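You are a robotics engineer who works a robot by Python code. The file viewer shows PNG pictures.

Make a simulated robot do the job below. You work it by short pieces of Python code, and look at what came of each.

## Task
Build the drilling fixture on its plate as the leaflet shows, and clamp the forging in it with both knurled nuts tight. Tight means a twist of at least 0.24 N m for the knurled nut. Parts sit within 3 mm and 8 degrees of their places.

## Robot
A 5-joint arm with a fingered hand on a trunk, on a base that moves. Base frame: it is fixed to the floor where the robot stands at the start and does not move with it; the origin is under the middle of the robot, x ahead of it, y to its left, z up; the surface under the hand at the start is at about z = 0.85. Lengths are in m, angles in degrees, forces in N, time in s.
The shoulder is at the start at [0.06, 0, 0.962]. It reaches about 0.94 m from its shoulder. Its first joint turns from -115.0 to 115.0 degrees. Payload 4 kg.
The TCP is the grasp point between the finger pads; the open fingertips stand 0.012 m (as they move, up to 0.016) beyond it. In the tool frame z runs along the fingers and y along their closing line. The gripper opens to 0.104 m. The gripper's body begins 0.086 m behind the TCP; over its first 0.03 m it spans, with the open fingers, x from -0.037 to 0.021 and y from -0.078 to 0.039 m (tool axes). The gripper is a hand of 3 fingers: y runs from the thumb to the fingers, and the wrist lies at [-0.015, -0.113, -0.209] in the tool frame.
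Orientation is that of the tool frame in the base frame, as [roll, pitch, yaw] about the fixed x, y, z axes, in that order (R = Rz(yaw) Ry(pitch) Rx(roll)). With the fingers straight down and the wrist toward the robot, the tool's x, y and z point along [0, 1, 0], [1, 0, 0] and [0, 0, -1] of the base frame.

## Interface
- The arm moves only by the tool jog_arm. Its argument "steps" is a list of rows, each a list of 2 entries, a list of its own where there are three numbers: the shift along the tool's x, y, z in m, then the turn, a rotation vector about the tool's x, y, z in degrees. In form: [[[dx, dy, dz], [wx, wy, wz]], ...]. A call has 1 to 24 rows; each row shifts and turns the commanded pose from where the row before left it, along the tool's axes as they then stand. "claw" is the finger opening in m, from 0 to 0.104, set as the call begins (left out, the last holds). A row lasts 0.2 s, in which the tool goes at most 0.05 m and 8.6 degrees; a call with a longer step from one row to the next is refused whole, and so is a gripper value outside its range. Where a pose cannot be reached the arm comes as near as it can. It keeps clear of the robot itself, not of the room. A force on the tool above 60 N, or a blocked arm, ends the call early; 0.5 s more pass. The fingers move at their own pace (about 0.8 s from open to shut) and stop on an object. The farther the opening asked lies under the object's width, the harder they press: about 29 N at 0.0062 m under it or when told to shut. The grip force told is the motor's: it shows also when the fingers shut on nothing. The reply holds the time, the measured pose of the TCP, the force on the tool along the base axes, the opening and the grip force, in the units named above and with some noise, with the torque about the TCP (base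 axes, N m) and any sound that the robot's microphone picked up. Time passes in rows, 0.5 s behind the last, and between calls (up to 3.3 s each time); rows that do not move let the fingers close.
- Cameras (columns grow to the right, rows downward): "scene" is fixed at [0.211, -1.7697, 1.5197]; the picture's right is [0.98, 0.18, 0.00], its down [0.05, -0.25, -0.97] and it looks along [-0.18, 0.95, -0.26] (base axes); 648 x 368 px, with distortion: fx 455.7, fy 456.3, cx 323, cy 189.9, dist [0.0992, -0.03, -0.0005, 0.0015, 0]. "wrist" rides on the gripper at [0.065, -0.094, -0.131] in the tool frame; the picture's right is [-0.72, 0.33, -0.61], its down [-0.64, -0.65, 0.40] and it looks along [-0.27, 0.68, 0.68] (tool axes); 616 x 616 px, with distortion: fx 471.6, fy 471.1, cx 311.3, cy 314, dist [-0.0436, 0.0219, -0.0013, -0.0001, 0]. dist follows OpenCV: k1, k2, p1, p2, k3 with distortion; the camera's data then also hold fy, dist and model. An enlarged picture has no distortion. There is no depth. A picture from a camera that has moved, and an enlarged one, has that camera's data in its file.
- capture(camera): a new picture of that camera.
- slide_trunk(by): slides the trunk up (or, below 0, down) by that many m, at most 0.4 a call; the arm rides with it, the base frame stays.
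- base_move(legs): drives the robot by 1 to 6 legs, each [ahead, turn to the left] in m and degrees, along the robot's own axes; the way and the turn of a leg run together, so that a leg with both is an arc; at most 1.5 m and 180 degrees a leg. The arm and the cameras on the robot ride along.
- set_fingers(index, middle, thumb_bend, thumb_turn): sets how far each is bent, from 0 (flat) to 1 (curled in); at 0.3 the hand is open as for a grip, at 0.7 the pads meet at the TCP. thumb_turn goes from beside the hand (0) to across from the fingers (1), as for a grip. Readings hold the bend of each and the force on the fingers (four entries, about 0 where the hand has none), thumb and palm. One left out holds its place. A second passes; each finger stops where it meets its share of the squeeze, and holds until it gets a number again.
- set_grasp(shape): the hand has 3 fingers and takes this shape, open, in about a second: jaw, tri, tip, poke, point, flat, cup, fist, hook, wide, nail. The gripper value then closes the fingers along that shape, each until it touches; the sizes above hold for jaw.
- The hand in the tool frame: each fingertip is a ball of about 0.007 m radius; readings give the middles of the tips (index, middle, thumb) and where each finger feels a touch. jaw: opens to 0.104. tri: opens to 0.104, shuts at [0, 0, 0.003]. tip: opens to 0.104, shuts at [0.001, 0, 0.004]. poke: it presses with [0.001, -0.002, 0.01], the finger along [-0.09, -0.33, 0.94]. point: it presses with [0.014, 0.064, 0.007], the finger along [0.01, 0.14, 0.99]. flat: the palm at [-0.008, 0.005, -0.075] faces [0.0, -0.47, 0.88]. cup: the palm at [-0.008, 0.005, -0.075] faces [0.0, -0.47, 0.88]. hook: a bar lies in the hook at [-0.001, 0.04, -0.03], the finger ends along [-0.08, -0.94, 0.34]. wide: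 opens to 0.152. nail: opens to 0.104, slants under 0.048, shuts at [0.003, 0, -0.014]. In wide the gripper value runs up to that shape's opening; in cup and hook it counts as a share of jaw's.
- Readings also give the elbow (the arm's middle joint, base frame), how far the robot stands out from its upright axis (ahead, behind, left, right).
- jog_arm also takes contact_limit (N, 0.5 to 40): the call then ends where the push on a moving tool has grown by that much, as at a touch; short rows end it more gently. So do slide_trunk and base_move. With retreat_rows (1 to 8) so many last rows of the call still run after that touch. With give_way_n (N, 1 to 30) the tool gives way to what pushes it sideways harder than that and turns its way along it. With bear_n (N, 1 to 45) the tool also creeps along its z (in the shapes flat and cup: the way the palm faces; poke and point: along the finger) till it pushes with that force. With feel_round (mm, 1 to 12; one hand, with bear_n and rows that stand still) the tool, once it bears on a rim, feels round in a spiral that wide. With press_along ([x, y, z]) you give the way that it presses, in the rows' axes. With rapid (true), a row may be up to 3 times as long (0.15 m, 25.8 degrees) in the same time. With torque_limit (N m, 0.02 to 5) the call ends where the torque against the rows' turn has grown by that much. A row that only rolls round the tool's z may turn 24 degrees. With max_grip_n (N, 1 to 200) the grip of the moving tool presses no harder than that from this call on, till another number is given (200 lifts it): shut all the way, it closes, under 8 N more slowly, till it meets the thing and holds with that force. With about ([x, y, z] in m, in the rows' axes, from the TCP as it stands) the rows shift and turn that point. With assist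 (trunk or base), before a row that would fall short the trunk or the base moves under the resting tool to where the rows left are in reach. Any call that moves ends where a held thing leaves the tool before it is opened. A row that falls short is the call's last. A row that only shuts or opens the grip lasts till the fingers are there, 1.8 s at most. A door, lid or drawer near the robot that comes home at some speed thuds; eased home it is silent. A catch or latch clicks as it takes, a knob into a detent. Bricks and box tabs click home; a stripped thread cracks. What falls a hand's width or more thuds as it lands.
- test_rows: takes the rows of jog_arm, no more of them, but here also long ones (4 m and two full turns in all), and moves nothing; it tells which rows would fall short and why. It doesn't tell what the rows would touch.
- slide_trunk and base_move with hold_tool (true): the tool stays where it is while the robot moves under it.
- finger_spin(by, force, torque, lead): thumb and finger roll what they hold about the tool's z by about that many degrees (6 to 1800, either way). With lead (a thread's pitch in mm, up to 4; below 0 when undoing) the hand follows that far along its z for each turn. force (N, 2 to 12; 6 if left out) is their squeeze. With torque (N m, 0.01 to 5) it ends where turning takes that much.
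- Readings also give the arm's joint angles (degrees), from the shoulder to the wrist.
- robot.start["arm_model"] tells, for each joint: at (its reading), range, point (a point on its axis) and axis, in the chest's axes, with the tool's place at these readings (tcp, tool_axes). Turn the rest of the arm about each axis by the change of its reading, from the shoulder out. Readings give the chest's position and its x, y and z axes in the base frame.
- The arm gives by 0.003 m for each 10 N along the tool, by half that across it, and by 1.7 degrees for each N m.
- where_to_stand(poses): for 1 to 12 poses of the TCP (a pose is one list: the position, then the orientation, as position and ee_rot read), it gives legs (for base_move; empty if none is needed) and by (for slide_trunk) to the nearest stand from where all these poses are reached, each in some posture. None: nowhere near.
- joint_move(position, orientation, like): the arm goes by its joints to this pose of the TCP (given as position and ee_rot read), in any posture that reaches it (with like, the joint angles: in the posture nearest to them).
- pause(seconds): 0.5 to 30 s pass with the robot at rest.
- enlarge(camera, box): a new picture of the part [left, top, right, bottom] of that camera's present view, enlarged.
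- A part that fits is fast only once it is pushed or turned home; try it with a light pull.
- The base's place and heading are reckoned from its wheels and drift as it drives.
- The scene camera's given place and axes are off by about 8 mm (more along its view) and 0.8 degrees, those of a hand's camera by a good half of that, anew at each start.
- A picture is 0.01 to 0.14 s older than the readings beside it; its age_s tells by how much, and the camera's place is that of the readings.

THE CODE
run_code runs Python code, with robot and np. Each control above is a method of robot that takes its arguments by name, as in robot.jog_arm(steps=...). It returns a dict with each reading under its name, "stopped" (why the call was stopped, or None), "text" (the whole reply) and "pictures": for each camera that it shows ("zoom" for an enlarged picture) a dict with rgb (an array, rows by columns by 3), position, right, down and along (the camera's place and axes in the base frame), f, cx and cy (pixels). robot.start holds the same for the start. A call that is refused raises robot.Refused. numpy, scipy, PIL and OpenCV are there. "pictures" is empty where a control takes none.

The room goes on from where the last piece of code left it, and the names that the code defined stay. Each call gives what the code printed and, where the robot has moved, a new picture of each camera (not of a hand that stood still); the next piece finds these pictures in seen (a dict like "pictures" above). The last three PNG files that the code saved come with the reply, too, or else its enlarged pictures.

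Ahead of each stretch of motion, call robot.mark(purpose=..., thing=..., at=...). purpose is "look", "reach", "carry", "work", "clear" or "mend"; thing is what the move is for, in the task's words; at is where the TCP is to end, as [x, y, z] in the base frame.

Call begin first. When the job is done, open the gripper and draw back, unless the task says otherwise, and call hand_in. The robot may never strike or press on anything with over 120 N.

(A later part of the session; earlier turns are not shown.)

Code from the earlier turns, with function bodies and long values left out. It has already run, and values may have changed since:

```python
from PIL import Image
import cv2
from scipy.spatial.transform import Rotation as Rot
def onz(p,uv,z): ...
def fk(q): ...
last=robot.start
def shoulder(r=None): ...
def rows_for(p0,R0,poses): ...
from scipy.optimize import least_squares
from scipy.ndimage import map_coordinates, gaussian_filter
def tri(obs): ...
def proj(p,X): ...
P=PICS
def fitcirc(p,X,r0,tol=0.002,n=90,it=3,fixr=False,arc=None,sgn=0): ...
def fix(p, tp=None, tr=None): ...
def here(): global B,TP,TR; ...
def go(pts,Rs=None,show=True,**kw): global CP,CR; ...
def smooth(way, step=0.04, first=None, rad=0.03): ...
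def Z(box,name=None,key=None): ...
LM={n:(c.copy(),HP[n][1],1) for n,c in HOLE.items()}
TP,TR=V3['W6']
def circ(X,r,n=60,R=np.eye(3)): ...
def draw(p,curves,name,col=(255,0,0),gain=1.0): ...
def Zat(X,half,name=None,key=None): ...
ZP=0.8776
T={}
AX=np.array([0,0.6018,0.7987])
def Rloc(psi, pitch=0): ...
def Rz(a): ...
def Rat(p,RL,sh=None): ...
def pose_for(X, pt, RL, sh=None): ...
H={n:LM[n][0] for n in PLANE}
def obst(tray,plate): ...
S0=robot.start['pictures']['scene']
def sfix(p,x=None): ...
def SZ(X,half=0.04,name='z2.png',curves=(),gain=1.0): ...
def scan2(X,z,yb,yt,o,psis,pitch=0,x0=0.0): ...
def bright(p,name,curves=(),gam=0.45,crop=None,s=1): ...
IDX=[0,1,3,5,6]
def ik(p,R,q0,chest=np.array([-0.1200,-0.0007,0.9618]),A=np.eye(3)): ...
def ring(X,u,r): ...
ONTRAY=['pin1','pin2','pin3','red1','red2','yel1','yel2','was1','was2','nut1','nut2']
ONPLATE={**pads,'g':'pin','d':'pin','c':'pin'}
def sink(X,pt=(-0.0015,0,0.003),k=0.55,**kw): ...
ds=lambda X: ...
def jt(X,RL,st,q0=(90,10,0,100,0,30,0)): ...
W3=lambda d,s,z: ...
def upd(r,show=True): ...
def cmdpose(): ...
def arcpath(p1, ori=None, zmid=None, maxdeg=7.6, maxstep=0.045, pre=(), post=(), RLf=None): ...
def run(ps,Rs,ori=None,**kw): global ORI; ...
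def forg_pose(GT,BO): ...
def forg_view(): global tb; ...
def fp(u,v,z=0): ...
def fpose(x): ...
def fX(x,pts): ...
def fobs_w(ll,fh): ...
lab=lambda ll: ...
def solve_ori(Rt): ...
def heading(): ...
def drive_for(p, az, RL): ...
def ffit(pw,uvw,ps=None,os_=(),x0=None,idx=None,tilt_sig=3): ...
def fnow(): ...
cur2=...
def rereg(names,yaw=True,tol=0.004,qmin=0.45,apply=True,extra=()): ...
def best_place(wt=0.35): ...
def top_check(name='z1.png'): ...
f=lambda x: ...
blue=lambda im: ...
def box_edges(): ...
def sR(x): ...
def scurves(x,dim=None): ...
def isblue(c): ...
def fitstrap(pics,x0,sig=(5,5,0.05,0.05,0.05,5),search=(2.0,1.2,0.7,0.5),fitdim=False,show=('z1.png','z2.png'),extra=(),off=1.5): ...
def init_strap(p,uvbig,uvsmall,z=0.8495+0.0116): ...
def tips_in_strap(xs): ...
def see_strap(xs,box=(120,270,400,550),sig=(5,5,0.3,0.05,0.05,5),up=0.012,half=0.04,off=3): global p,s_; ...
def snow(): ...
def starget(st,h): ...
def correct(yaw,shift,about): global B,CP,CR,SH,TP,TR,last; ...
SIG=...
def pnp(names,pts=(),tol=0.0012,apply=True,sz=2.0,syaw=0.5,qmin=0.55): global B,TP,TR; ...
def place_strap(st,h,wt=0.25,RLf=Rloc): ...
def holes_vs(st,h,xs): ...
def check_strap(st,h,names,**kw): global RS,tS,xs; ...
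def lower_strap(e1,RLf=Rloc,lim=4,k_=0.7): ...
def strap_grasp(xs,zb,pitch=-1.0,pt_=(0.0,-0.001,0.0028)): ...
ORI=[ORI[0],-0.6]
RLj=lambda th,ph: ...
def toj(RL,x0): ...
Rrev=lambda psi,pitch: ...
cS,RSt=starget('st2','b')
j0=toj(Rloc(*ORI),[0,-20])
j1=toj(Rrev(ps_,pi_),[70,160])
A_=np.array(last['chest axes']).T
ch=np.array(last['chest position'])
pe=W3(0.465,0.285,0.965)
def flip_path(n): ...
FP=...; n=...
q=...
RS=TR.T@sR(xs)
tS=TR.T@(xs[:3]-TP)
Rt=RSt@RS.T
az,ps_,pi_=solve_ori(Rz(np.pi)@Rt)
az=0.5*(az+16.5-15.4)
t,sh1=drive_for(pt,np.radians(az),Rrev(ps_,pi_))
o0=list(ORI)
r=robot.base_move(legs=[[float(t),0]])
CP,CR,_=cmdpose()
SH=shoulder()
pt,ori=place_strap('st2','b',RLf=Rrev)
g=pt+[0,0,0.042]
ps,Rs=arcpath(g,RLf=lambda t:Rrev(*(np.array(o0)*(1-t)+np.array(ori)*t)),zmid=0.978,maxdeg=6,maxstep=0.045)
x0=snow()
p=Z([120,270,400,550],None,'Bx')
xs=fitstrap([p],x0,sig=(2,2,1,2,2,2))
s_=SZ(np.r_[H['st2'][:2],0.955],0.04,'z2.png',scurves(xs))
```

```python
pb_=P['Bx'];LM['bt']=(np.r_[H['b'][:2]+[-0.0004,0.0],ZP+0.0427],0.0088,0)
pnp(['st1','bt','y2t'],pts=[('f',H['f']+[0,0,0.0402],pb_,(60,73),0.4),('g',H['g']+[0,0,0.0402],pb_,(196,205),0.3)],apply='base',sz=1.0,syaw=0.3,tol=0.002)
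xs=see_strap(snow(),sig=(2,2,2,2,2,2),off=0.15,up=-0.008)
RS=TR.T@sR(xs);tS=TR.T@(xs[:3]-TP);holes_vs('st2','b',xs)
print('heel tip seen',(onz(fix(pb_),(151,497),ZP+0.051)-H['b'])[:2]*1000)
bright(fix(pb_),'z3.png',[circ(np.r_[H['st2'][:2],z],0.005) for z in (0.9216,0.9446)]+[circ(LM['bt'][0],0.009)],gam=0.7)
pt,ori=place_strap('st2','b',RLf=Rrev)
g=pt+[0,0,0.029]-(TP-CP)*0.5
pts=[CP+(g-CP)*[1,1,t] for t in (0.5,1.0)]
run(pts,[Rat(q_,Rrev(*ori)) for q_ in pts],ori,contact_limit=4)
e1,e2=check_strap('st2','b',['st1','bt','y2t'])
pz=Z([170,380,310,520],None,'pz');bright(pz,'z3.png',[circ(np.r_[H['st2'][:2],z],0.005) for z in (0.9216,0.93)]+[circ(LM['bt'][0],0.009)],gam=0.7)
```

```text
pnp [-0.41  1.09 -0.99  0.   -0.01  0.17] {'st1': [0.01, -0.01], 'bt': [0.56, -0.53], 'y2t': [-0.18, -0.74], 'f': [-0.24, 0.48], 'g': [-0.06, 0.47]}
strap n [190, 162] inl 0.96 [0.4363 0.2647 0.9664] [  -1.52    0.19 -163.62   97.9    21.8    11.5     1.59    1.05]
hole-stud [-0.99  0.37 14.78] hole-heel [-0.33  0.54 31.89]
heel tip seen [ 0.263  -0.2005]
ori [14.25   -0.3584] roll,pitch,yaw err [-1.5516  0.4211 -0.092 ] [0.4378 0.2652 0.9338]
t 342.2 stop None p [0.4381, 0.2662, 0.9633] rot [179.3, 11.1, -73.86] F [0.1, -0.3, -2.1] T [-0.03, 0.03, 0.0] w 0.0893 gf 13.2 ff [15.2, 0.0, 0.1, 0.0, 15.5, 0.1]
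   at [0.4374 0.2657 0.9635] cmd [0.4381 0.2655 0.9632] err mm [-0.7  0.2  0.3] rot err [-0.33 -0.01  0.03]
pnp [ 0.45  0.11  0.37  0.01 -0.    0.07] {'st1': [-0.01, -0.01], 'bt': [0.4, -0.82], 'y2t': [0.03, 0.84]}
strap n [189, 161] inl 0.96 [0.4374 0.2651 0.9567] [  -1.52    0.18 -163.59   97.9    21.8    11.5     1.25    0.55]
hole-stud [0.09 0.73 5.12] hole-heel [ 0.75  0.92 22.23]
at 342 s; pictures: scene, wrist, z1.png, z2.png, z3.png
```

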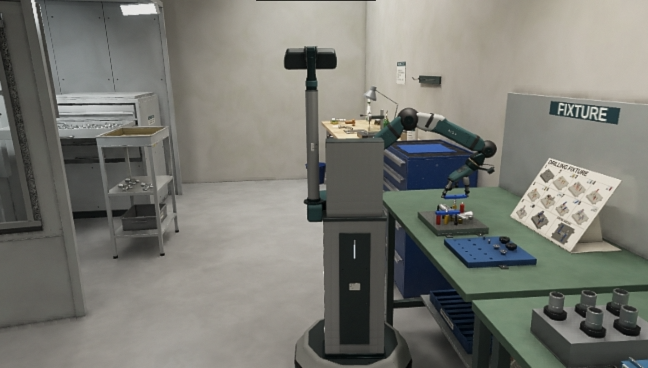

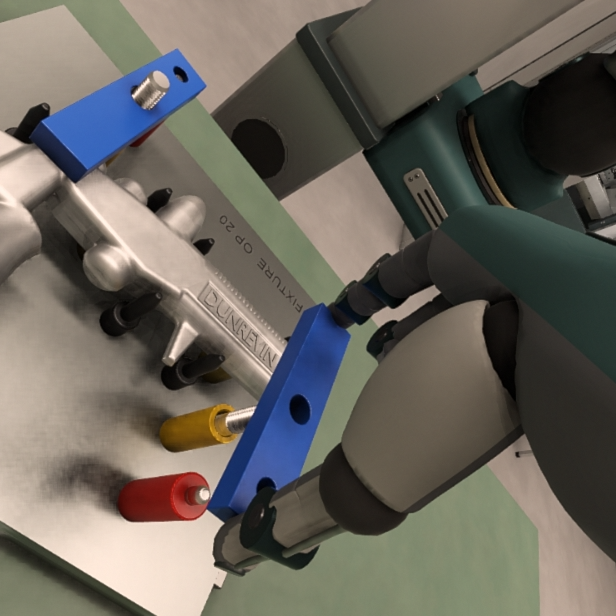

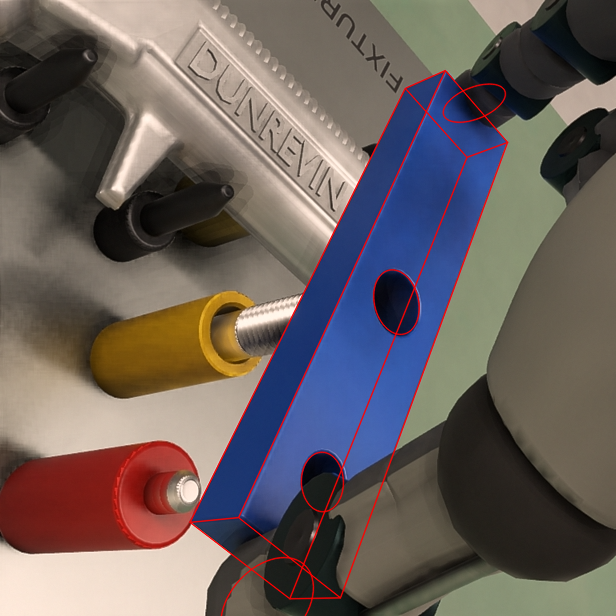

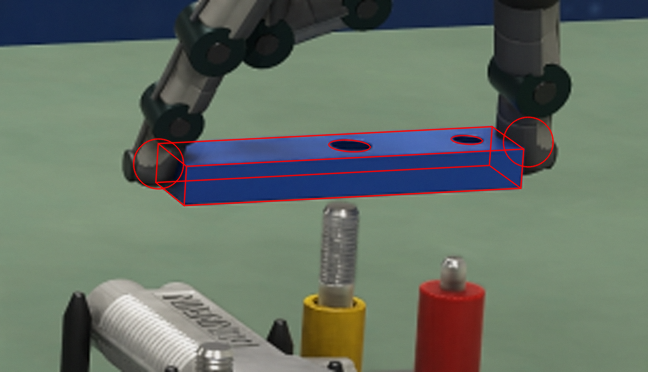

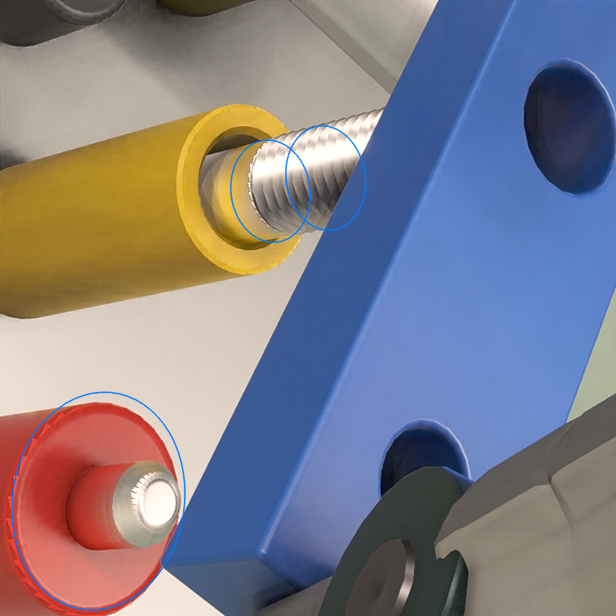

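```python
def stud_plane(p,st,z0,z1,r=0.005,n=25,tol=0.0022):
    # lateral offset of the stud's seen axis from the mapped one, across the line of sight
    c=np.r_[H[st][:2],0];v=(np.array(p['position'])-c)*[1,1,0];v/=np.linalg.norm(v);w=np.array([-v[1],v[0],0])
    img=gaussian_filter(p['rgb'].astype(float),(0.8,0.8,0));ts=np.linspace(-tol,tol,89);out=[]
    for sgn in (-1,1):
        G=0
        for z in np.linspace(z0,z1,n):
            uv=proj(p,c+[0,0,z]+np.outer(sgn*r+ts,w))
            q=np.stack([map_coordinates(img[...,k_],[uv[:,1],uv[:,0]],order=1,mode='nearest') for k_ in range(3)],-1)
            chroma=q[:,1]-0.5*(q[:,0]+q[:,2]);G=G+np.linalg.norm(np.gradient(q,axis=0),axis=1)+2*np.abs(np.gradient(chroma))
        out.append(ts[G.argmax()])
    print('   stud edges off mm',np.round(np.array(out)*1000,2),'normal',np.round(w,2));return w,np.mean(out)
ws,os_=stud_plane(s_,'st2',0.930,0.943)
ww,ow_=stud_plane(pz,'st2',0.925,0.932,tol=0.001)
R=sR(xs);hb=xs[:3]+R@[-0.0026,0,0.0]-np.r_[H['st2'][:2],0]
ms=(hb+[xs[9]/1000,0,0])@ws-os_;mw=hb@ww-ow_
e=np.linalg.solve(np.array([ws[:2],ww[:2]]),[ms,mw]);print('hole-stud by two planes',e*1000)
draw(s_,[circ(np.r_[H['st2'][:2],z],0.005) for z in (0.9216,0.9446)]+[circ(np.r_[H['b'][:2],ZP+0.05],0.003)]+[c+[xs[9]/1000,0,xs[10]/1000] for c in scurves(xs)[-2:]],'z2.png')
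Image.fromarray(cv2.resize(np.array(Image.open('z2.png'))[110:330,260:540],None,fx=3.5,fy=3.5,interpolation=cv2.INTER_CUBIC)).save('z2.png')
```

```text
stud edges off mm [0.35 0.1 ] normal [ 0.99 -0.11  0.  ]
   stud edges off mm [ 0.11 -0.27] normal [0.44 0.9  0.  ]
hole-stud by two planes [1.0954 0.1774]
at 342 s; pictures: z2.png
```

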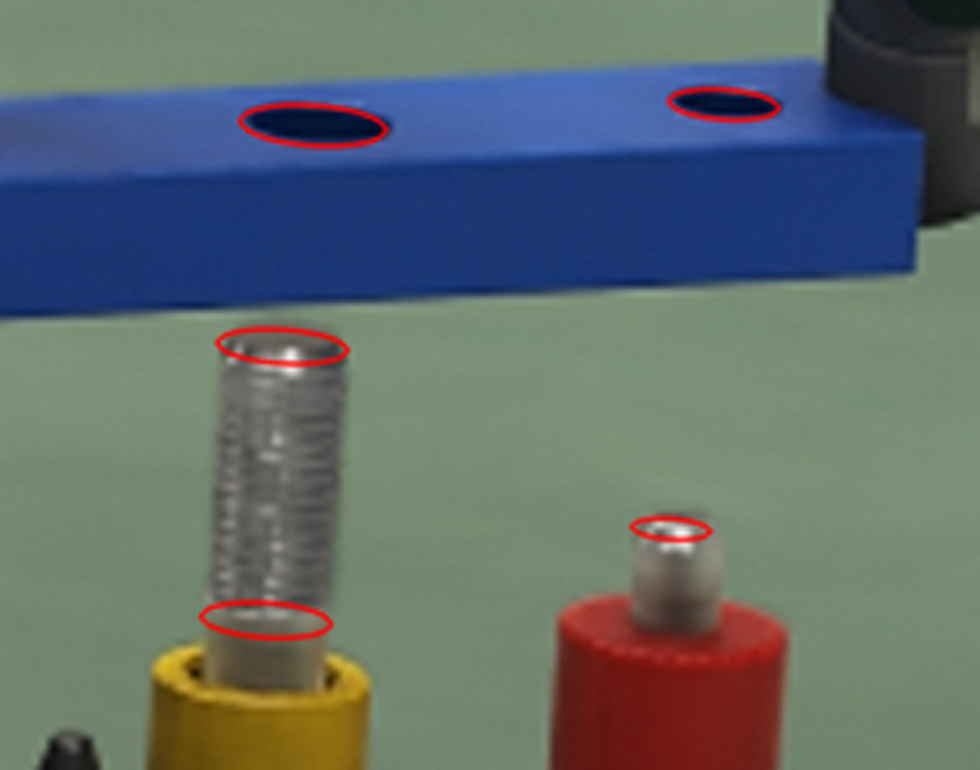

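```python
lower_strap(np.array([0.0012,0.0002,0.0054]),RLf=Rrev,k_=0.8)
e1,e2=check_strap('st2','b',['st1','st2'])
```

```text
t 344.1 stop None p [0.438, 0.2666, 0.9318] rot [179.5, 11.0, -73.76] F [-1.1, -1.2, -1.0] T [0.0, 0.1, 0.0] w 0.0893 gf 13.8 ff [16.1, 0.0, 0.0, 0.0, 14.6, 0.0]
   at [0.4374 0.2663 0.9319] cmd [0.4371 0.2653 0.9318] err mm [0.2 0.9 0.1] rot err [-0.09  0.1  -0.06]
sunk 31.9 of 30.4 [[0.0008, 0.0541, 0.0041], [-0.0093, -0.002, -0.0584], [0.0007, -0.0545, 0.0021]] [[0.0016, 0.0493, 0.0007], None, [0.0017, -0.0493, 0.0003]]
pnp [ 0.24  0.22  0.3  -0.09  0.03 -0.15] {'st1': [0.04, -0.02], 'st2': [-0.03, 0.02]}
strap n [169, 157] inl 0.95 [0.4373 0.2655 0.9254] [  -0.59    0.14 -163.78   97.9    21.8    11.5     0.19    0.25]
hole-stud [  0.02   1.   -26.22] hole-heel [ 0.7   1.08 -9.14]
at 344 s; pictures: scene, wrist, z1.png, z2.png
```

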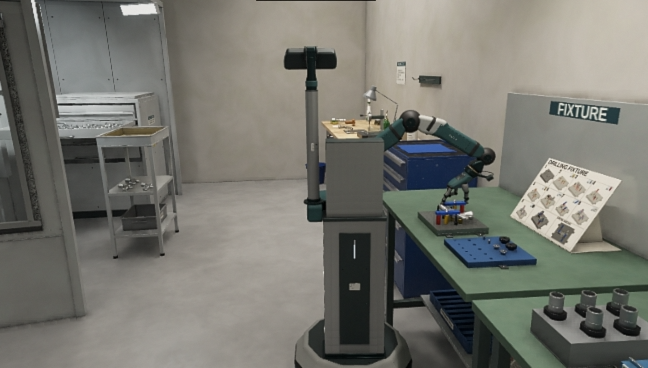

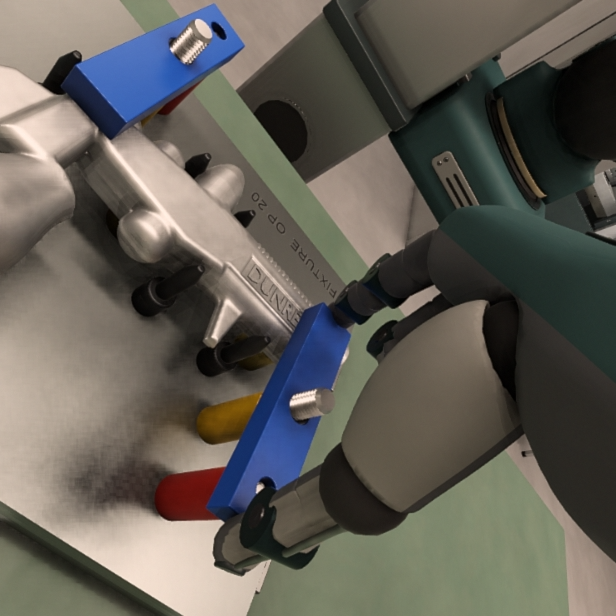

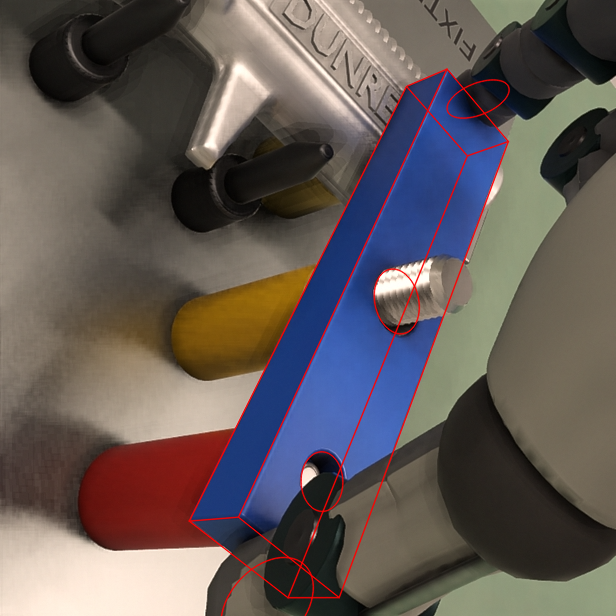

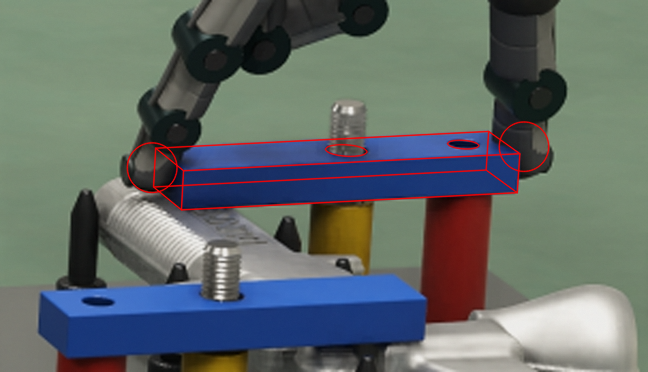

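```python
robot.mark(purpose='clear',thing='blue strap',at=[float(CP[0]),float(CP[1]),0.99])
pts=[CP.copy(),CP.copy(),CP+[0,0,0.004],CP+[0,0,0.022],CP+[0,0,0.058]]
go(pts,[Rat(q_,Rrev(*ORI)) for q_ in pts],claw=0.104,max_grip_n=20)
pnp(['st1','st2'],sz=0.7,syaw=0.15)
xA=fitstrap([Z([60,280,380,600],None),SZ(xs[:3],0.04,'z2.png')],xs,sig=(2,2,2,2,2,2),off=0.5);holes_vs('st2','b',xA)
s1=SZ(T['was1']+[0.02,0,0],0.03,'z3.png');P['wass']=s1
```

```text
t 350.4 stop None p [0.4356, 0.267, 0.9917] rot [179.9, 11.0, -73.76] F [0.4, 0.5, -0.2] T [0.01, 0.01, 0.03] w 0.0903 gf 0.0 ff [0.0, 0.0, 0.0, 0.1, 0.0, 0.0]
   at [0.4356 0.2658 0.9904] cmd [0.4371 0.2653 0.9898] err mm [-1.6  0.4  0.6] rot err [ 0.16  0.11 -0.11]
pnp [ 1.26  0.31 -0.34 -0.04  0.01 -0.19] {'st1': [0.03, -0.0], 'st2': [-0.04, 0.0]}
strap n [218, 182] inl 0.95 [0.4372 0.2654 0.9252] [  -0.45   -0.02 -163.95   97.9    21.8    11.5     0.21    0.31]
hole-stud [ -0.02   0.93 -26.39] hole-heel [ 0.69  0.91 -9.4 ]
at 353 s; pictures: scene, wrist, z1.png, z2.png, z3.png
```

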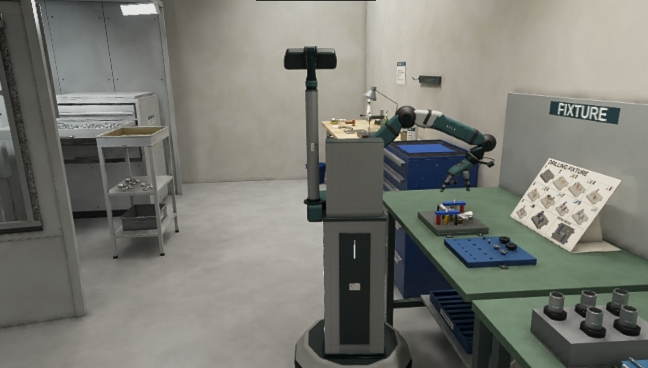

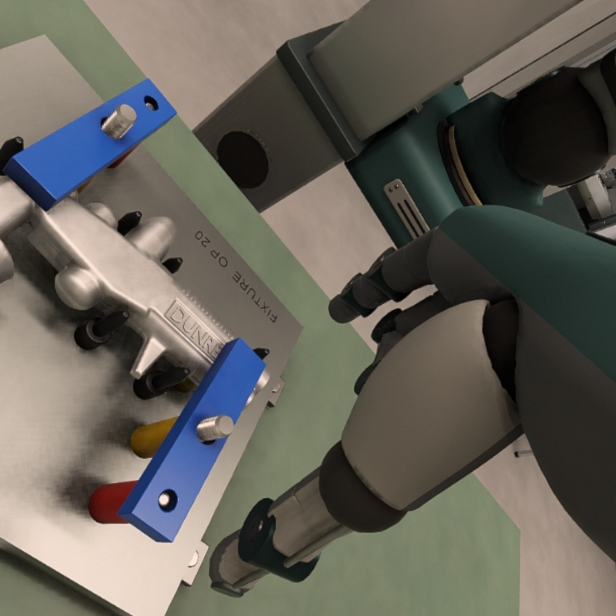

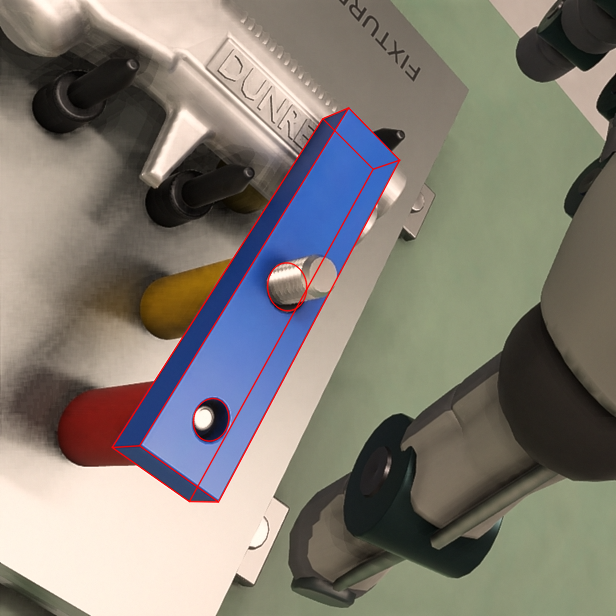

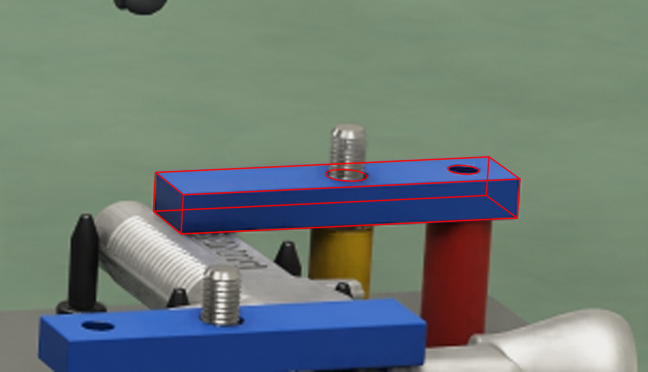

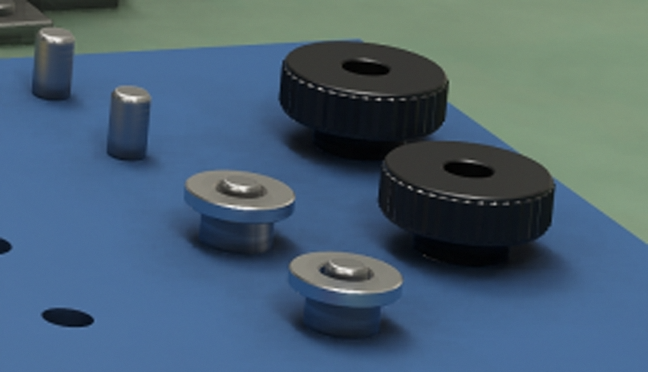

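```python
robot.mark(purpose='reach',thing='washer',at=T['was1'].tolist())
r=robot.base_move(legs=[[-0.06,-45],[-0.10,0]]);upd(r);here();CP,CR,_=cmdpose();SH=shoulder();print(ds(SH),np.degrees(heading())-16.5,ds(TP),last['joint angles'])
j0=toj(Rrev(*ORI),[70,160]).x;j1=np.array([0,0.0])
pe=np.r_[T['was1'][:2],0.925]
def unflip(n):
    out=[];p0=CP.copy()
    for t in np.arange(1,n+1)/n:
        u=np.interp(t,[0,0.35,0.9,1],[0,0.1,0.97,1]);p_=p0+(pe-p0)*u;p_[2]=np.interp(t,[0,0.75,1],[p0[2],0.975,pe[2]])
        th=np.interp(t,[0,0.9,1],[0,0.97,1]);ph=th
        out.append((p_,Rat(p_,RLj(j0[0]*(1-th),j0[1]*(1-ph)))))
    return out
for n in range(15,48):
    FP=unflip(n);rows=rows_for(CP,CR,FP)
    if max(np.linalg.norm(r[1]) for r in rows)<8.55 and max(np.linalg.norm(r[0]) for r in rows)<0.05: break
print(n);A_=np.array(last['chest axes']).T;ch=np.array(last['chest position']);q=np.array(last['joint angles'])
for p_,R_ in FP[::2]:
    qq=ik(p_,R_,q,ch,A_);q=np.zeros(7);q[IDX]=qq;a,Ra=fk(q);print(np.round(np.r_[ds(p_),p_[2]],3),np.round(qq,0),round(np.linalg.norm(ch+A_@a-p_)*1000,1))
```

```text
t 356.6 stop None p [0.2883, -0.2094, 0.9891] rot [179.8, 11.0, -118.56] F [-0.6, -0.2, -1.1] T [0.06, 0.01, 0.0] w 0.0903 gf 0.0 ff [0.0, 0.0, 0.0, 0.0, 0.1, 0.0]
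[0.0419 0.0947] 39.1218104702091 [ 0.2742 -0.2999] [98.3, 37.4, 0.0, 76.7, 0.0, 104.5, 162.2]
27
[ 0.277 -0.3    0.989] [ 98.  36.  79. 101. 156.] 0.0
[ 0.283 -0.299  0.988] [ 99.  32.  84.  94. 143.] 0.0
[ 0.289 -0.299  0.986] [ 99.  28.  89.  87. 130.] 0.0
[ 0.295 -0.299  0.985] [ 99.  25.  93.  79. 117.] 0.0
[ 0.3   -0.299  0.983] [100.  23.  96.  72. 104.] 0.0
[ 0.327 -0.297  0.982] [97. 22. 97. 66. 91.] 0.0
[ 0.359 -0.296  0.98 ] [94. 23. 97. 59. 78.] 0.0
[ 0.391 -0.294  0.979] [91. 24. 96. 53. 65.] 0.0
[ 0.424 -0.292  0.977] [88. 25. 96. 47. 52.] 0.0
[ 0.456 -0.291  0.976] [86. 26. 94. 41. 39.] 0.0
[ 0.489 -0.289  0.969] [83. 28. 94. 34. 26.] 0.0
[ 0.521 -0.288  0.955] [80. 30. 93. 26. 13.] 0.0
[ 0.544 -0.287  0.94 ] [78. 32. 94. 19.  4.] 0.0
[ 0.55  -0.286  0.925] [77. 34. 94. 15. -0.] 0.0
at 358 s; pictures: scene, wrist
```

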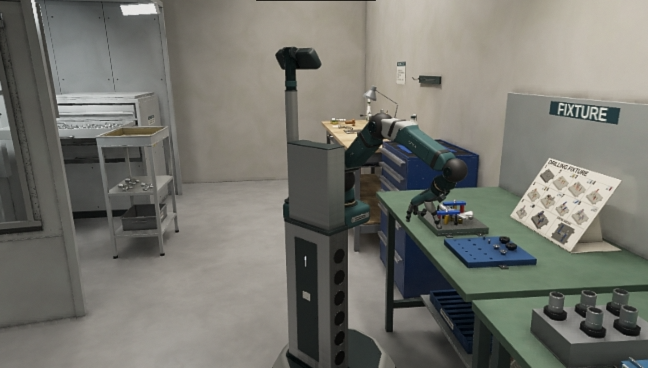

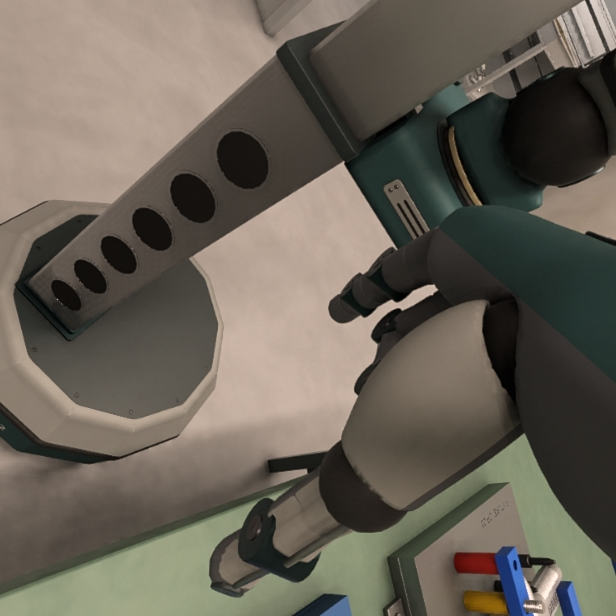

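```python
FP=unflip(21)
rows=rows_for(CP,CR,FP);print(max(np.linalg.norm(r[1]) for r in rows))
go([a for a,b in FP],[b for a,b in FP],claw=0.036,rapid=True);ORI=[0,0]
for n in ('was1','was2'): LM[n]=(T[n].copy(),0.012,0)
draw(B,[circ(LM[n][0],LM[n][1]) for n in ('nut1','nut2','was1','was2','th1','th2','th3','tab','tab2')],'z1.png')
```

```text
10.92726006758689
t 364.6 stop None p [0.5497, -0.1171, 0.9254] rot [-179.9, -0.1, 68.14] F [0.9, 0.4, -0.8] T [-0.02, -0.01, 0.04] w 0.0354 gf 0.0 ff [0.1, 0.1, 0.1, 0.0, 0.0, 0.0]
   at [ 0.5501 -0.1173  0.9246] cmd [ 0.5489 -0.1182  0.925 ] err mm [ 1.2  0.8 -0.4] rot err [0.15 0.08 0.16]
at 365 s; pictures: scene, wrist, z1.png
```

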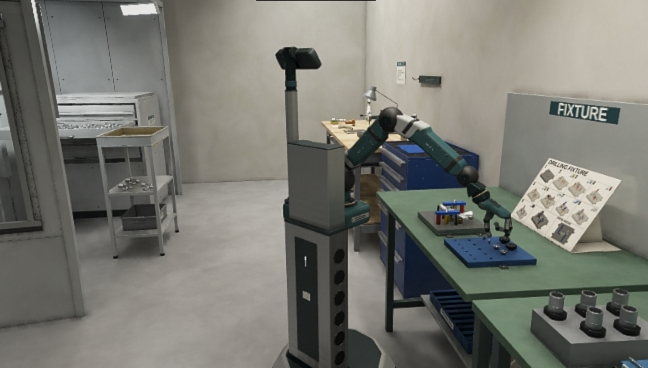

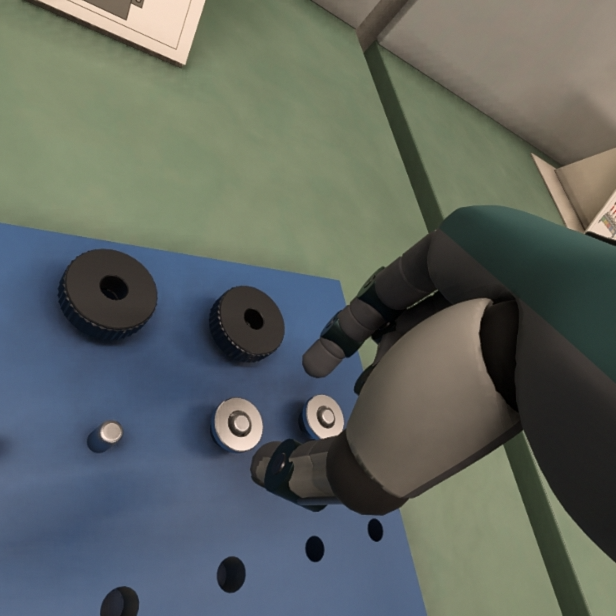

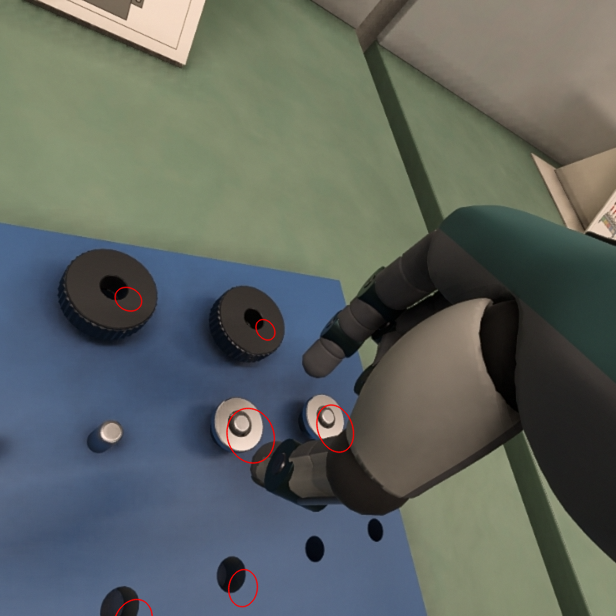

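```python
q=onz(B,(114,288),0.891);correct(0,(LM['nut1'][0]-q)[:2],TP.copy())
pnp(['nut1','nut2','th3','th2'],tol=0.0025,apply='base',syaw=2,sz=1.5)
pnp(['nut1','nut2','th3','th2'],apply='base',syaw=2,sz=1.5)
s1=SZ(T['was1']+[0.02,0,0],0.03,'z3.png');P['wass']=s1
def two_view_circle(X0,r0,uv_s,half=0.02):
    p=Zat(X0,half);c,r_,q=fitcirc(p,X0,r0,tol=0.002,it=4);X_,e=tri([(p,proj(p,c)[0]),(s1,uv_s)])
    c,r_,q=fitcirc(p,X_,r0,tol=0.0012,it=4);print(np.round(c,4),round(r_*1000,2),round(q,2),np.round(np.array(e)*1000,2));return c,r_,p
c1,r1,pw=two_view_circle(T['was1'],0.0115,(240,190))
c2,r2,_=two_view_circle(T['was2'],0.0115,(346,272))
print(fitcirc(pw,c1,0.0055,tol=0.001))
cn=LM['nut1'][0];pn=Zat(cn,0.025);print(fitcirc(pn,cn,0.0175,tol=0.002))
draw(pw,[circ(c1,r1),circ(c1-[0,0,0.003],r1)],'z1.png')
draw(pn,[circ(cn,0.018),circ(cn-[0,0,0.012],0.018)],'z2.png',gain=2)
draw(s1,[circ(c-[0,0,dz],r1) for c in (c1,c2) for dz in (0,0.003)]+[circ(LM[n][0]-[0,0,dz],r_) for n in ('nut1','nut2') for dz,r_ in ((0.0005,0.018),(0.012,0.018),(0.02,0.01))],'z3.png',gain=1.5)
```

```text
pnp [-1.85  0.71  1.4   0.01  0.01 -0.68] {'nut1': [0.17, -0.0], 'nut2': [-0.17, -0.13], 'th3': [0.02, 0.21]}
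pnp [-0.04  0.02  0.09  0.01  0.01 -0.  ] {'nut1': [0.18, 0.02], 'nut2': [-0.18, -0.12], 'th3': [0.01, 0.15]}
[ 0.5488 -0.1184  0.8838] 11.69 0.93 [0. 0.]
[ 0.5631 -0.1667  0.8839] 11.68 0.83 [0.1 0.1]
(array([ 0.5488, -0.1184,  0.8838]), np.float64(0.006019104817065997), 1.0)
(array([ 0.5881, -0.0514,  0.891 ]), np.float64(0.018212382254671554), 0.6333333333333333)
at 365 s; pictures: z1.png, z2.png, z3.png
```

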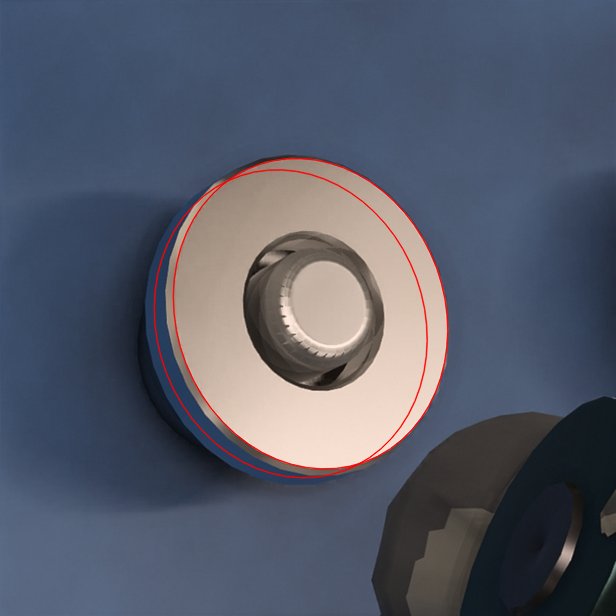

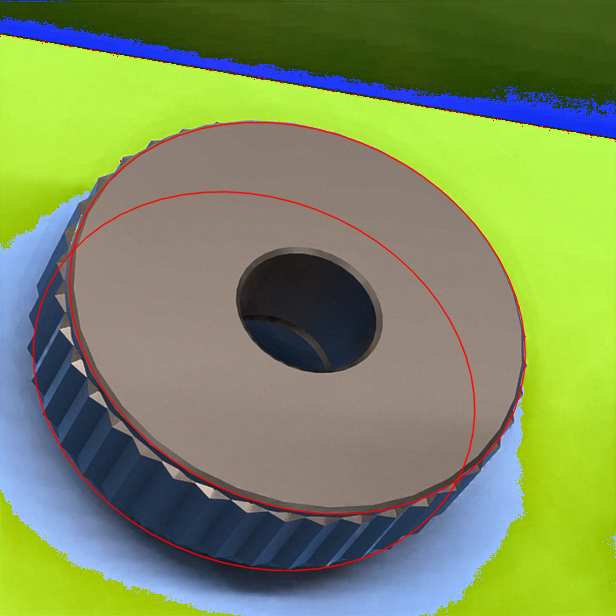

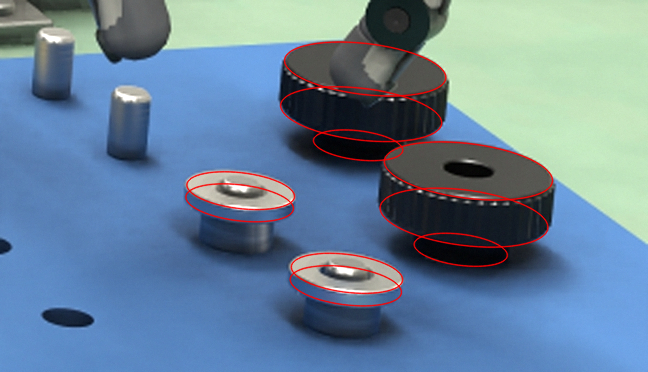

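```python
T['was1']=c1.copy();T['was2']=c2.copy()
LM['was1']=(c1.copy(),0.0060,0);LM['was2']=(c2.copy(),0.0060,0);SIG['was1']=SIG['was2']=0.2
def part(n,X,z0):
    k=n[:3]
    if k=='pad': return {n:(X[0],X[1],z0+0.020,0.010)}
    if k=='pin': return {n:(X[0],X[1],z0+0.040,0.004),n+'c':(X[0],X[1],z0+0.014,0.007)}
    if k=='red': return {n:(X[0],X[1],z0+0.043,0.009),n+'t':(X[0],X[1],z0+0.052,0.003)}
    if k=='yel': return {n:(X[0],X[1],z0+0.040,0.0085)}
    if k=='was': return {n:(X[0],X[1],z0+0.012,0.012)}
    if k=='nut': return {n:(X[0],X[1],z0+0.019,0.0187)}
print(ONTRAY)
for n in ('was1','was2'):
    o=obst([m for m in ONTRAY if m!=n],ONPLATE);o['peg']=(*T['yel2'][:2],0.886,0.005)
    for yb in (24,22): print(n,yb,scan2(T[n],0.8815,yb,yb,o,[-30,-25,-20,-15,-10,0]))
for n in ('nut1','nut2'):
    o=obst([m for m in ('nut1','nut2') if m!=n],ONPLATE);o['peg']=(*T['yel2'][:2],0.886,0.005);o['wp1']=(*T['was1'][:2],0.885,0.008);o['wp2']=(*T['was2'][:2],0.885,0.008)
    print(n,scan2(T[n],0.885,31,31,o,[-10,0,10]))
```

```text
['was1', 'was2', 'nut1', 'nut2']
was1 24 -30:1(was2)/228 -25:4(was2)/229 -20:7(was2)/230 -15:6(nut2)/231 -10:2(nut2)/232 0:-5(nut2)/233
was1 22 -30:2(was2)/230 -25:4(was2)/231 -20:7(was2)/232 -15:6(nut2)/233 -10:2(nut2)/234 0:-5(nut2)/234
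was2 24 -30:8(was1)/277 -25:9(was1)/278 -20:11(was1)/279 -15:13(was1)/280 -10:15(was1)/281 0:19(was1)/281
was2 22 -30:10(was1)/278 -25:11(was1)/280 -20:12(was1)/281 -15:14(was1)/282 -10:16(was1)/282 0:19(was1)/282
nut1 -10:21(nut2)/184 0:20(peg)/186 10:16(peg)/186
nut2 -10:13(wp1)/244 0:9(wp1)/245 10:5(wp1)/245
at 365 s; pictures: none, as the robot has not moved
```

```python
PT=(0,0,0.0048)
def down_to(Xc,ori,hover=0.012,names=()):
    g,Rg=pose_for(Xc,PT,Rloc(*ori))
    pts=smooth([CP,[g[0],g[1],CP[2]-0.012],g+[0,0,hover]],0.008,rad=0.006);n=len(pts);m=max(2,int(np.ceil(abs(ori[0]-ORI[0])*1.3/7.5)))
    assert m<=n
    run(pts,[Rat(q_,Rloc(*(np.array(ORI)+(np.array(ori)-ORI)*min(1,(i+1)/m)))) for i,q_ in enumerate(pts)],ori)
    pnp(names,sz=0.7,syaw=0.15)
    sink(Xc,pt=PT,contact_limit=3)
    pnp(names,sz=0.7,syaw=0.15)
def tips_vs(Xc):
    tb=TP+np.array(last['fingertips'])[[0,2]]@TR.T;yh=TR[:,1]*[1,1,0];yh/=np.linalg.norm(yh);xh=np.array([-yh[1],yh[0],0])
    q=(tb-Xc)@np.array([yh,xh,[0,0,1]]).T*1000;print('tips (along,left,up)',np.round(q,1).tolist());return q,yh,xh
def show_tips(Xc,curves=(),half=0.025):
    tb=TP+np.array(last['fingertips'])[[0,2]]@TR.T
    s=SZ(Xc+[0,0,0.008],half,'z2.png',list(curves)+[ring(t,np.array(sfix(S0)['along']),0.007) for t in tb],gain=1.2)
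    p=Z([220,320,380,480],None,'held');draw(p,list(curves),'z1.png',gain=1.2);return p,s
wc=T['was1']-[0,0,0.002]
down_to(wc-[0,0,0.0003],[-17,-1.0],names=['nut1','nut2','th3','was1'])
tips_vs(wc);show_tips(wc,[circ(T['was1'],0.012),circ(T['was1']-[0,0,0.004],0.012)]);
```

```text
t 365.9 stop None p [0.5475, -0.1203, 0.8971] rot [179.1, -13.6, 50.05] F [-0.1, 0.0, -0.3] T [0.01, 0.0, 0.01] w 0.0354 gf 0.1 ff [0.1, 0.0, 0.0, 0.0, 0.0, 0.1]
   at [ 0.5482 -0.1193  0.8975] cmd [ 0.548  -0.1192  0.8981] err mm [ 0.2 -0.1 -0.7] rot err [0.11 0.   0.24]
pnp [ 0.37 -0.17  0.25  0.01  0.01  0.01] {'nut1': [0.15, -0.03], 'nut2': [-0.21, -0.07], 'th3': [0.1, 0.16], 'was1': [-0.01, -0.0]}
   sink [ -0.3   0.1 -11.6]
t 366.7 stop None p [0.5486, -0.1194, 0.8858] rot [179.2, -13.6, 50.05] F [0.4, 0.2, 0.7] T [-0.01, 0.0, -0.03] w 0.0354 gf 0.1 ff [0.0, 0.0, 0.0, 0.1, 0.0, 0.0]
   at [ 0.5486 -0.1197  0.8867] cmd [ 0.5477 -0.1191  0.8865] err mm [ 0.9 -0.6  0.2] rot err [ 0.1  -0.03  0.21]
pnp [ 0.13  0.13 -0.33  0.01  0.02  0.01] {'nut1': [0.18, -0.04], 'nut2': [-0.21, 0.01], 'th3': [0.1, 0.09], 'was1': [-0.05, -0.01]}
tips (along,left,up) [[25.7, 0.2, 0.9], [-24.7, -0.8, 1.7]]
at 367 s; pictures: scene, wrist, z2.png, z1.png
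```

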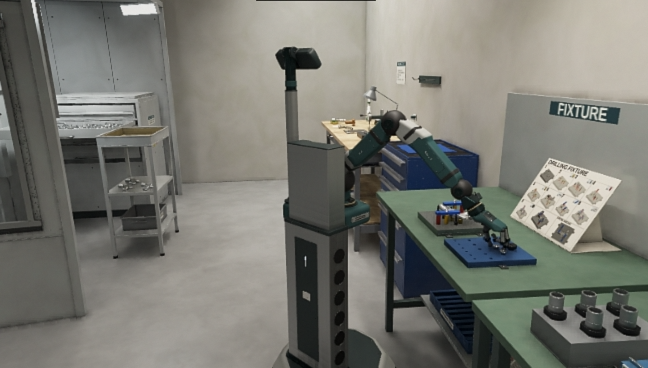

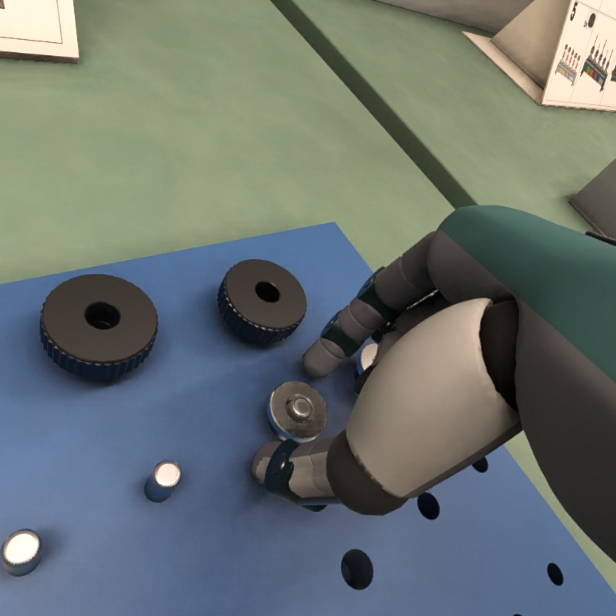

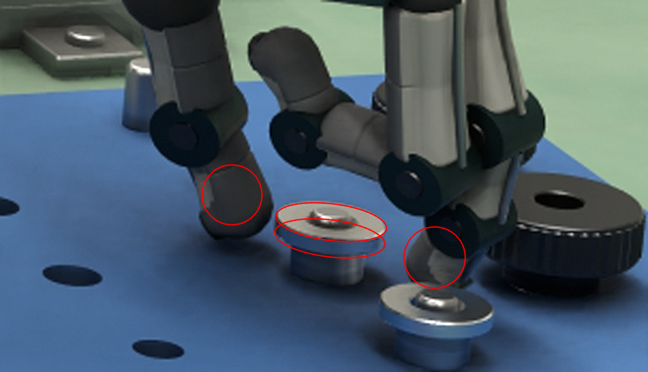

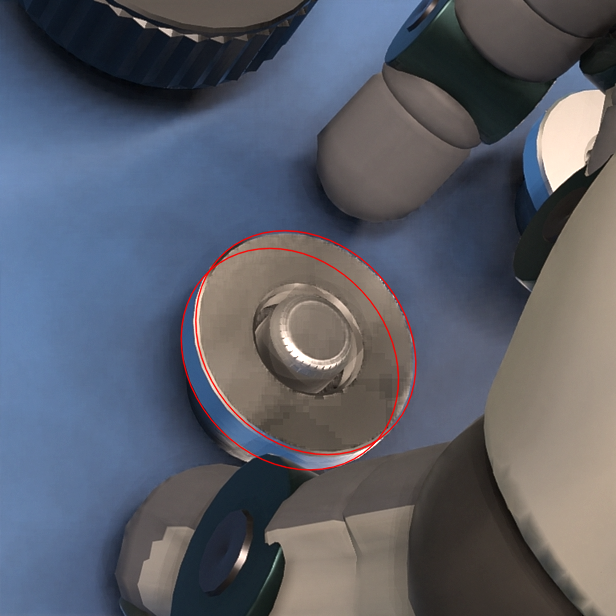

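```python
print({k:v for k,v in last.items() if k not in ('pictures','text','raw')})
here();print(TP,CP,ORI,SH)
tips_vs(wc)
p,s=show_tips(wc,[circ(T['was1'],0.012)],half=0.04)
Image.fromarray(B['rgb']).save('z3.png')
```

```text
{'stopped': None, 'clock': 366.7, 'position': [0.5486, -0.1194, 0.8858], 'ee_rot': [179.2, -13.6, 50.05], 'ft_force': [0.4, 0.2, 0.7], 'torque': [-0.01, 0.0, -0.03], 'grip_width': 0.0354, 'finger_force': 0.1, 'shape': 'tip', 'bend': [0.56, 0.93, 0.57, 1.0], 'finger forces': [0.0, 0.0, 0.0, 0.1, 0.0, 0.0], 'fingertips': [[0.0001, 0.025, 0.0042], [-0.0092, -0.0044, -0.0468], [-0.0005, -0.0254, 0.0025]], 'joint angles': [78.0, 36.5, 0.0, 99.3, 0.0, 4.2, 21.5], 'elbow': [0.1695, 0.0093, 1.312], "joints allow a turn about the tool's z of": [0.0, 0.0], 'trunk travel left (down, up)': [-0.575, 0.415], 'robot x, y, heading': [-0.0748, 0.0563, 53.5], 'stands out': [0.286, 0.286, 0.326, 0.666], 'chest position': [-0.08127434227403812, 0.05687365685283032, 1.0621727915974915], 'chest axes': [[0.5753832317621637, 0.8178997900763444, 0.0], [-0.8178997900763445, 0.5753832317621635, 0.00019999999999999998], [0.00010181879320494001, -9.81475081206327e-05, 0.9999999999999999]]}
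[ 0.5486 -0.1197  0.8867] [ 0.5477 -0.1191  0.8865] [-17, -1.0] [-0.0483  0.1043  1.0635]
tips (along,left,up) [[25.7, 0.0, 1.2], [-24.7, -1.0, 2.0]]
at 367 s; pictures: z2.png, z1.png, z3.png
```

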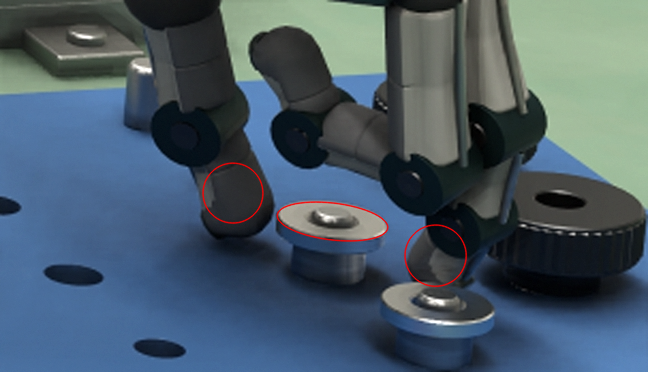

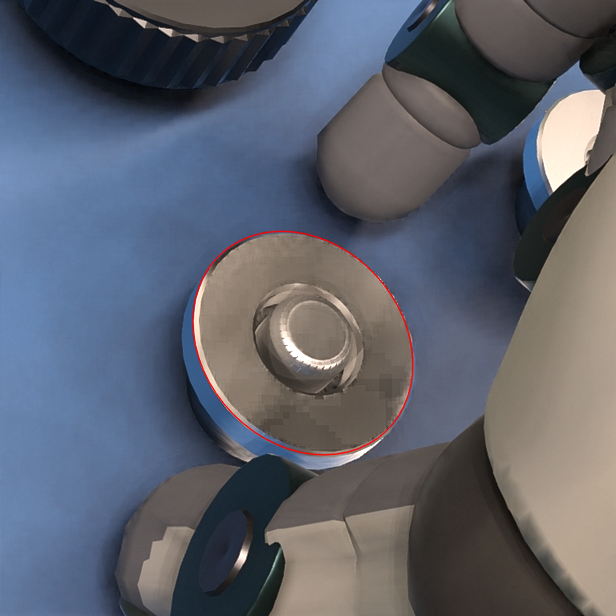

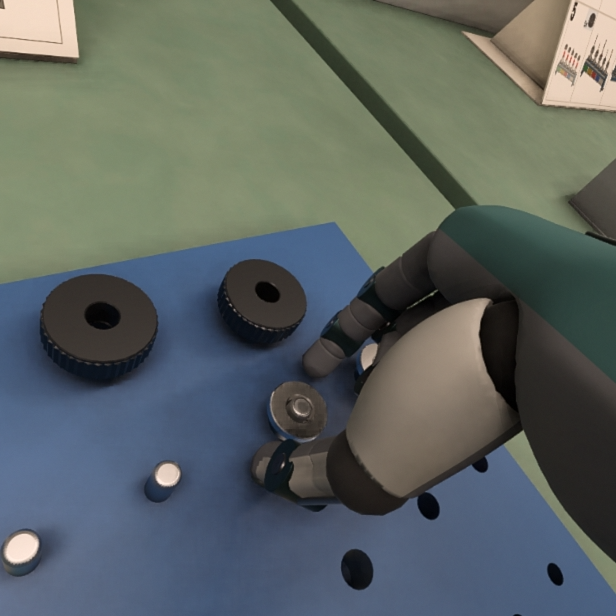

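```python
p1=CP+[0,0,-0.0012]
r=go([p1,p1,p1],[Rat(p1,Rloc(*ORI))]*3,claw=0.0,max_grip_n=6)
print(r['text'])
tips_vs(wc)
p,s=show_tips(wc,[circ(T['was1'],0.012)],half=0.03)
```

```text
t 367.9 stop None p [0.5487, -0.1195, 0.8853] rot [179.1, -13.6, 50.05] F [-0.3, 0.1, 1.1] T [0.03, 0.06, 0.0] w 0.0196 gf 6.2 ff [1.4, 0.0, 0.1, 0.0, 2.6, 0.1]
   at [ 0.5487 -0.1192  0.8853] cmd [ 0.5477 -0.1191  0.8853] err mm [ 1.  -0.1 -0.1] rot err [ 0.12 -0.04  0.21]
clock: 367.9
position: [0.5516, -0.132, 0.8841]
ee_rot: [179.1, -13.6, 49.0]
ft_force: [-0.3, 0.1, 1.1]
mean force: [-0.41, 0.48, 1.12]
torque: [0.03, 0.06, 0.0]
grip_width: 0.0196
finger_force: 6.2
shape: tip
bend: [0.63, 0.93, 0.6, 1.0]
finger forces: [1.4, 0.0, 0.1, 0.0, 2.6, 0.1]
fingertips: [[0.0004, 0.0158, 0.0035], [-0.0092, -0.0044, -0.0468], [0.0009, -0.0204, 0.0036]]
touch: [[0.0002, 0.0091, 0.0034], -, [-0.0026, -0.0195, 0.0073]]
joint angles: [78.0, 36.6, 0.0, 99.3, 0.0, 4.2, 21.5]
elbow: [0.1695, 0.0093, 1.312]
joints allow a turn about the tool's z of: [0.0, 0.0]
trunk travel left (down, up): [-0.575, 0.415]
robot x, y, heading: [-0.0748, 0.0563, 53.5]
stands out: [0.286, 0.286, 0.326, 0.657]
chest position: [-0.0752, 0.056, 1.061]
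chest axes: [[0.5903, 0.8072, 0.0], [-0.8072, 0.5903, 0.0], [0.0, 0.0, 1.0]]
tips (along,left,up) [[16.3, 0.5, 0.4], [-19.9, 1.0, -0.1]]
at 368 s; pictures: scene, wrist, z2.png, z1.png
```

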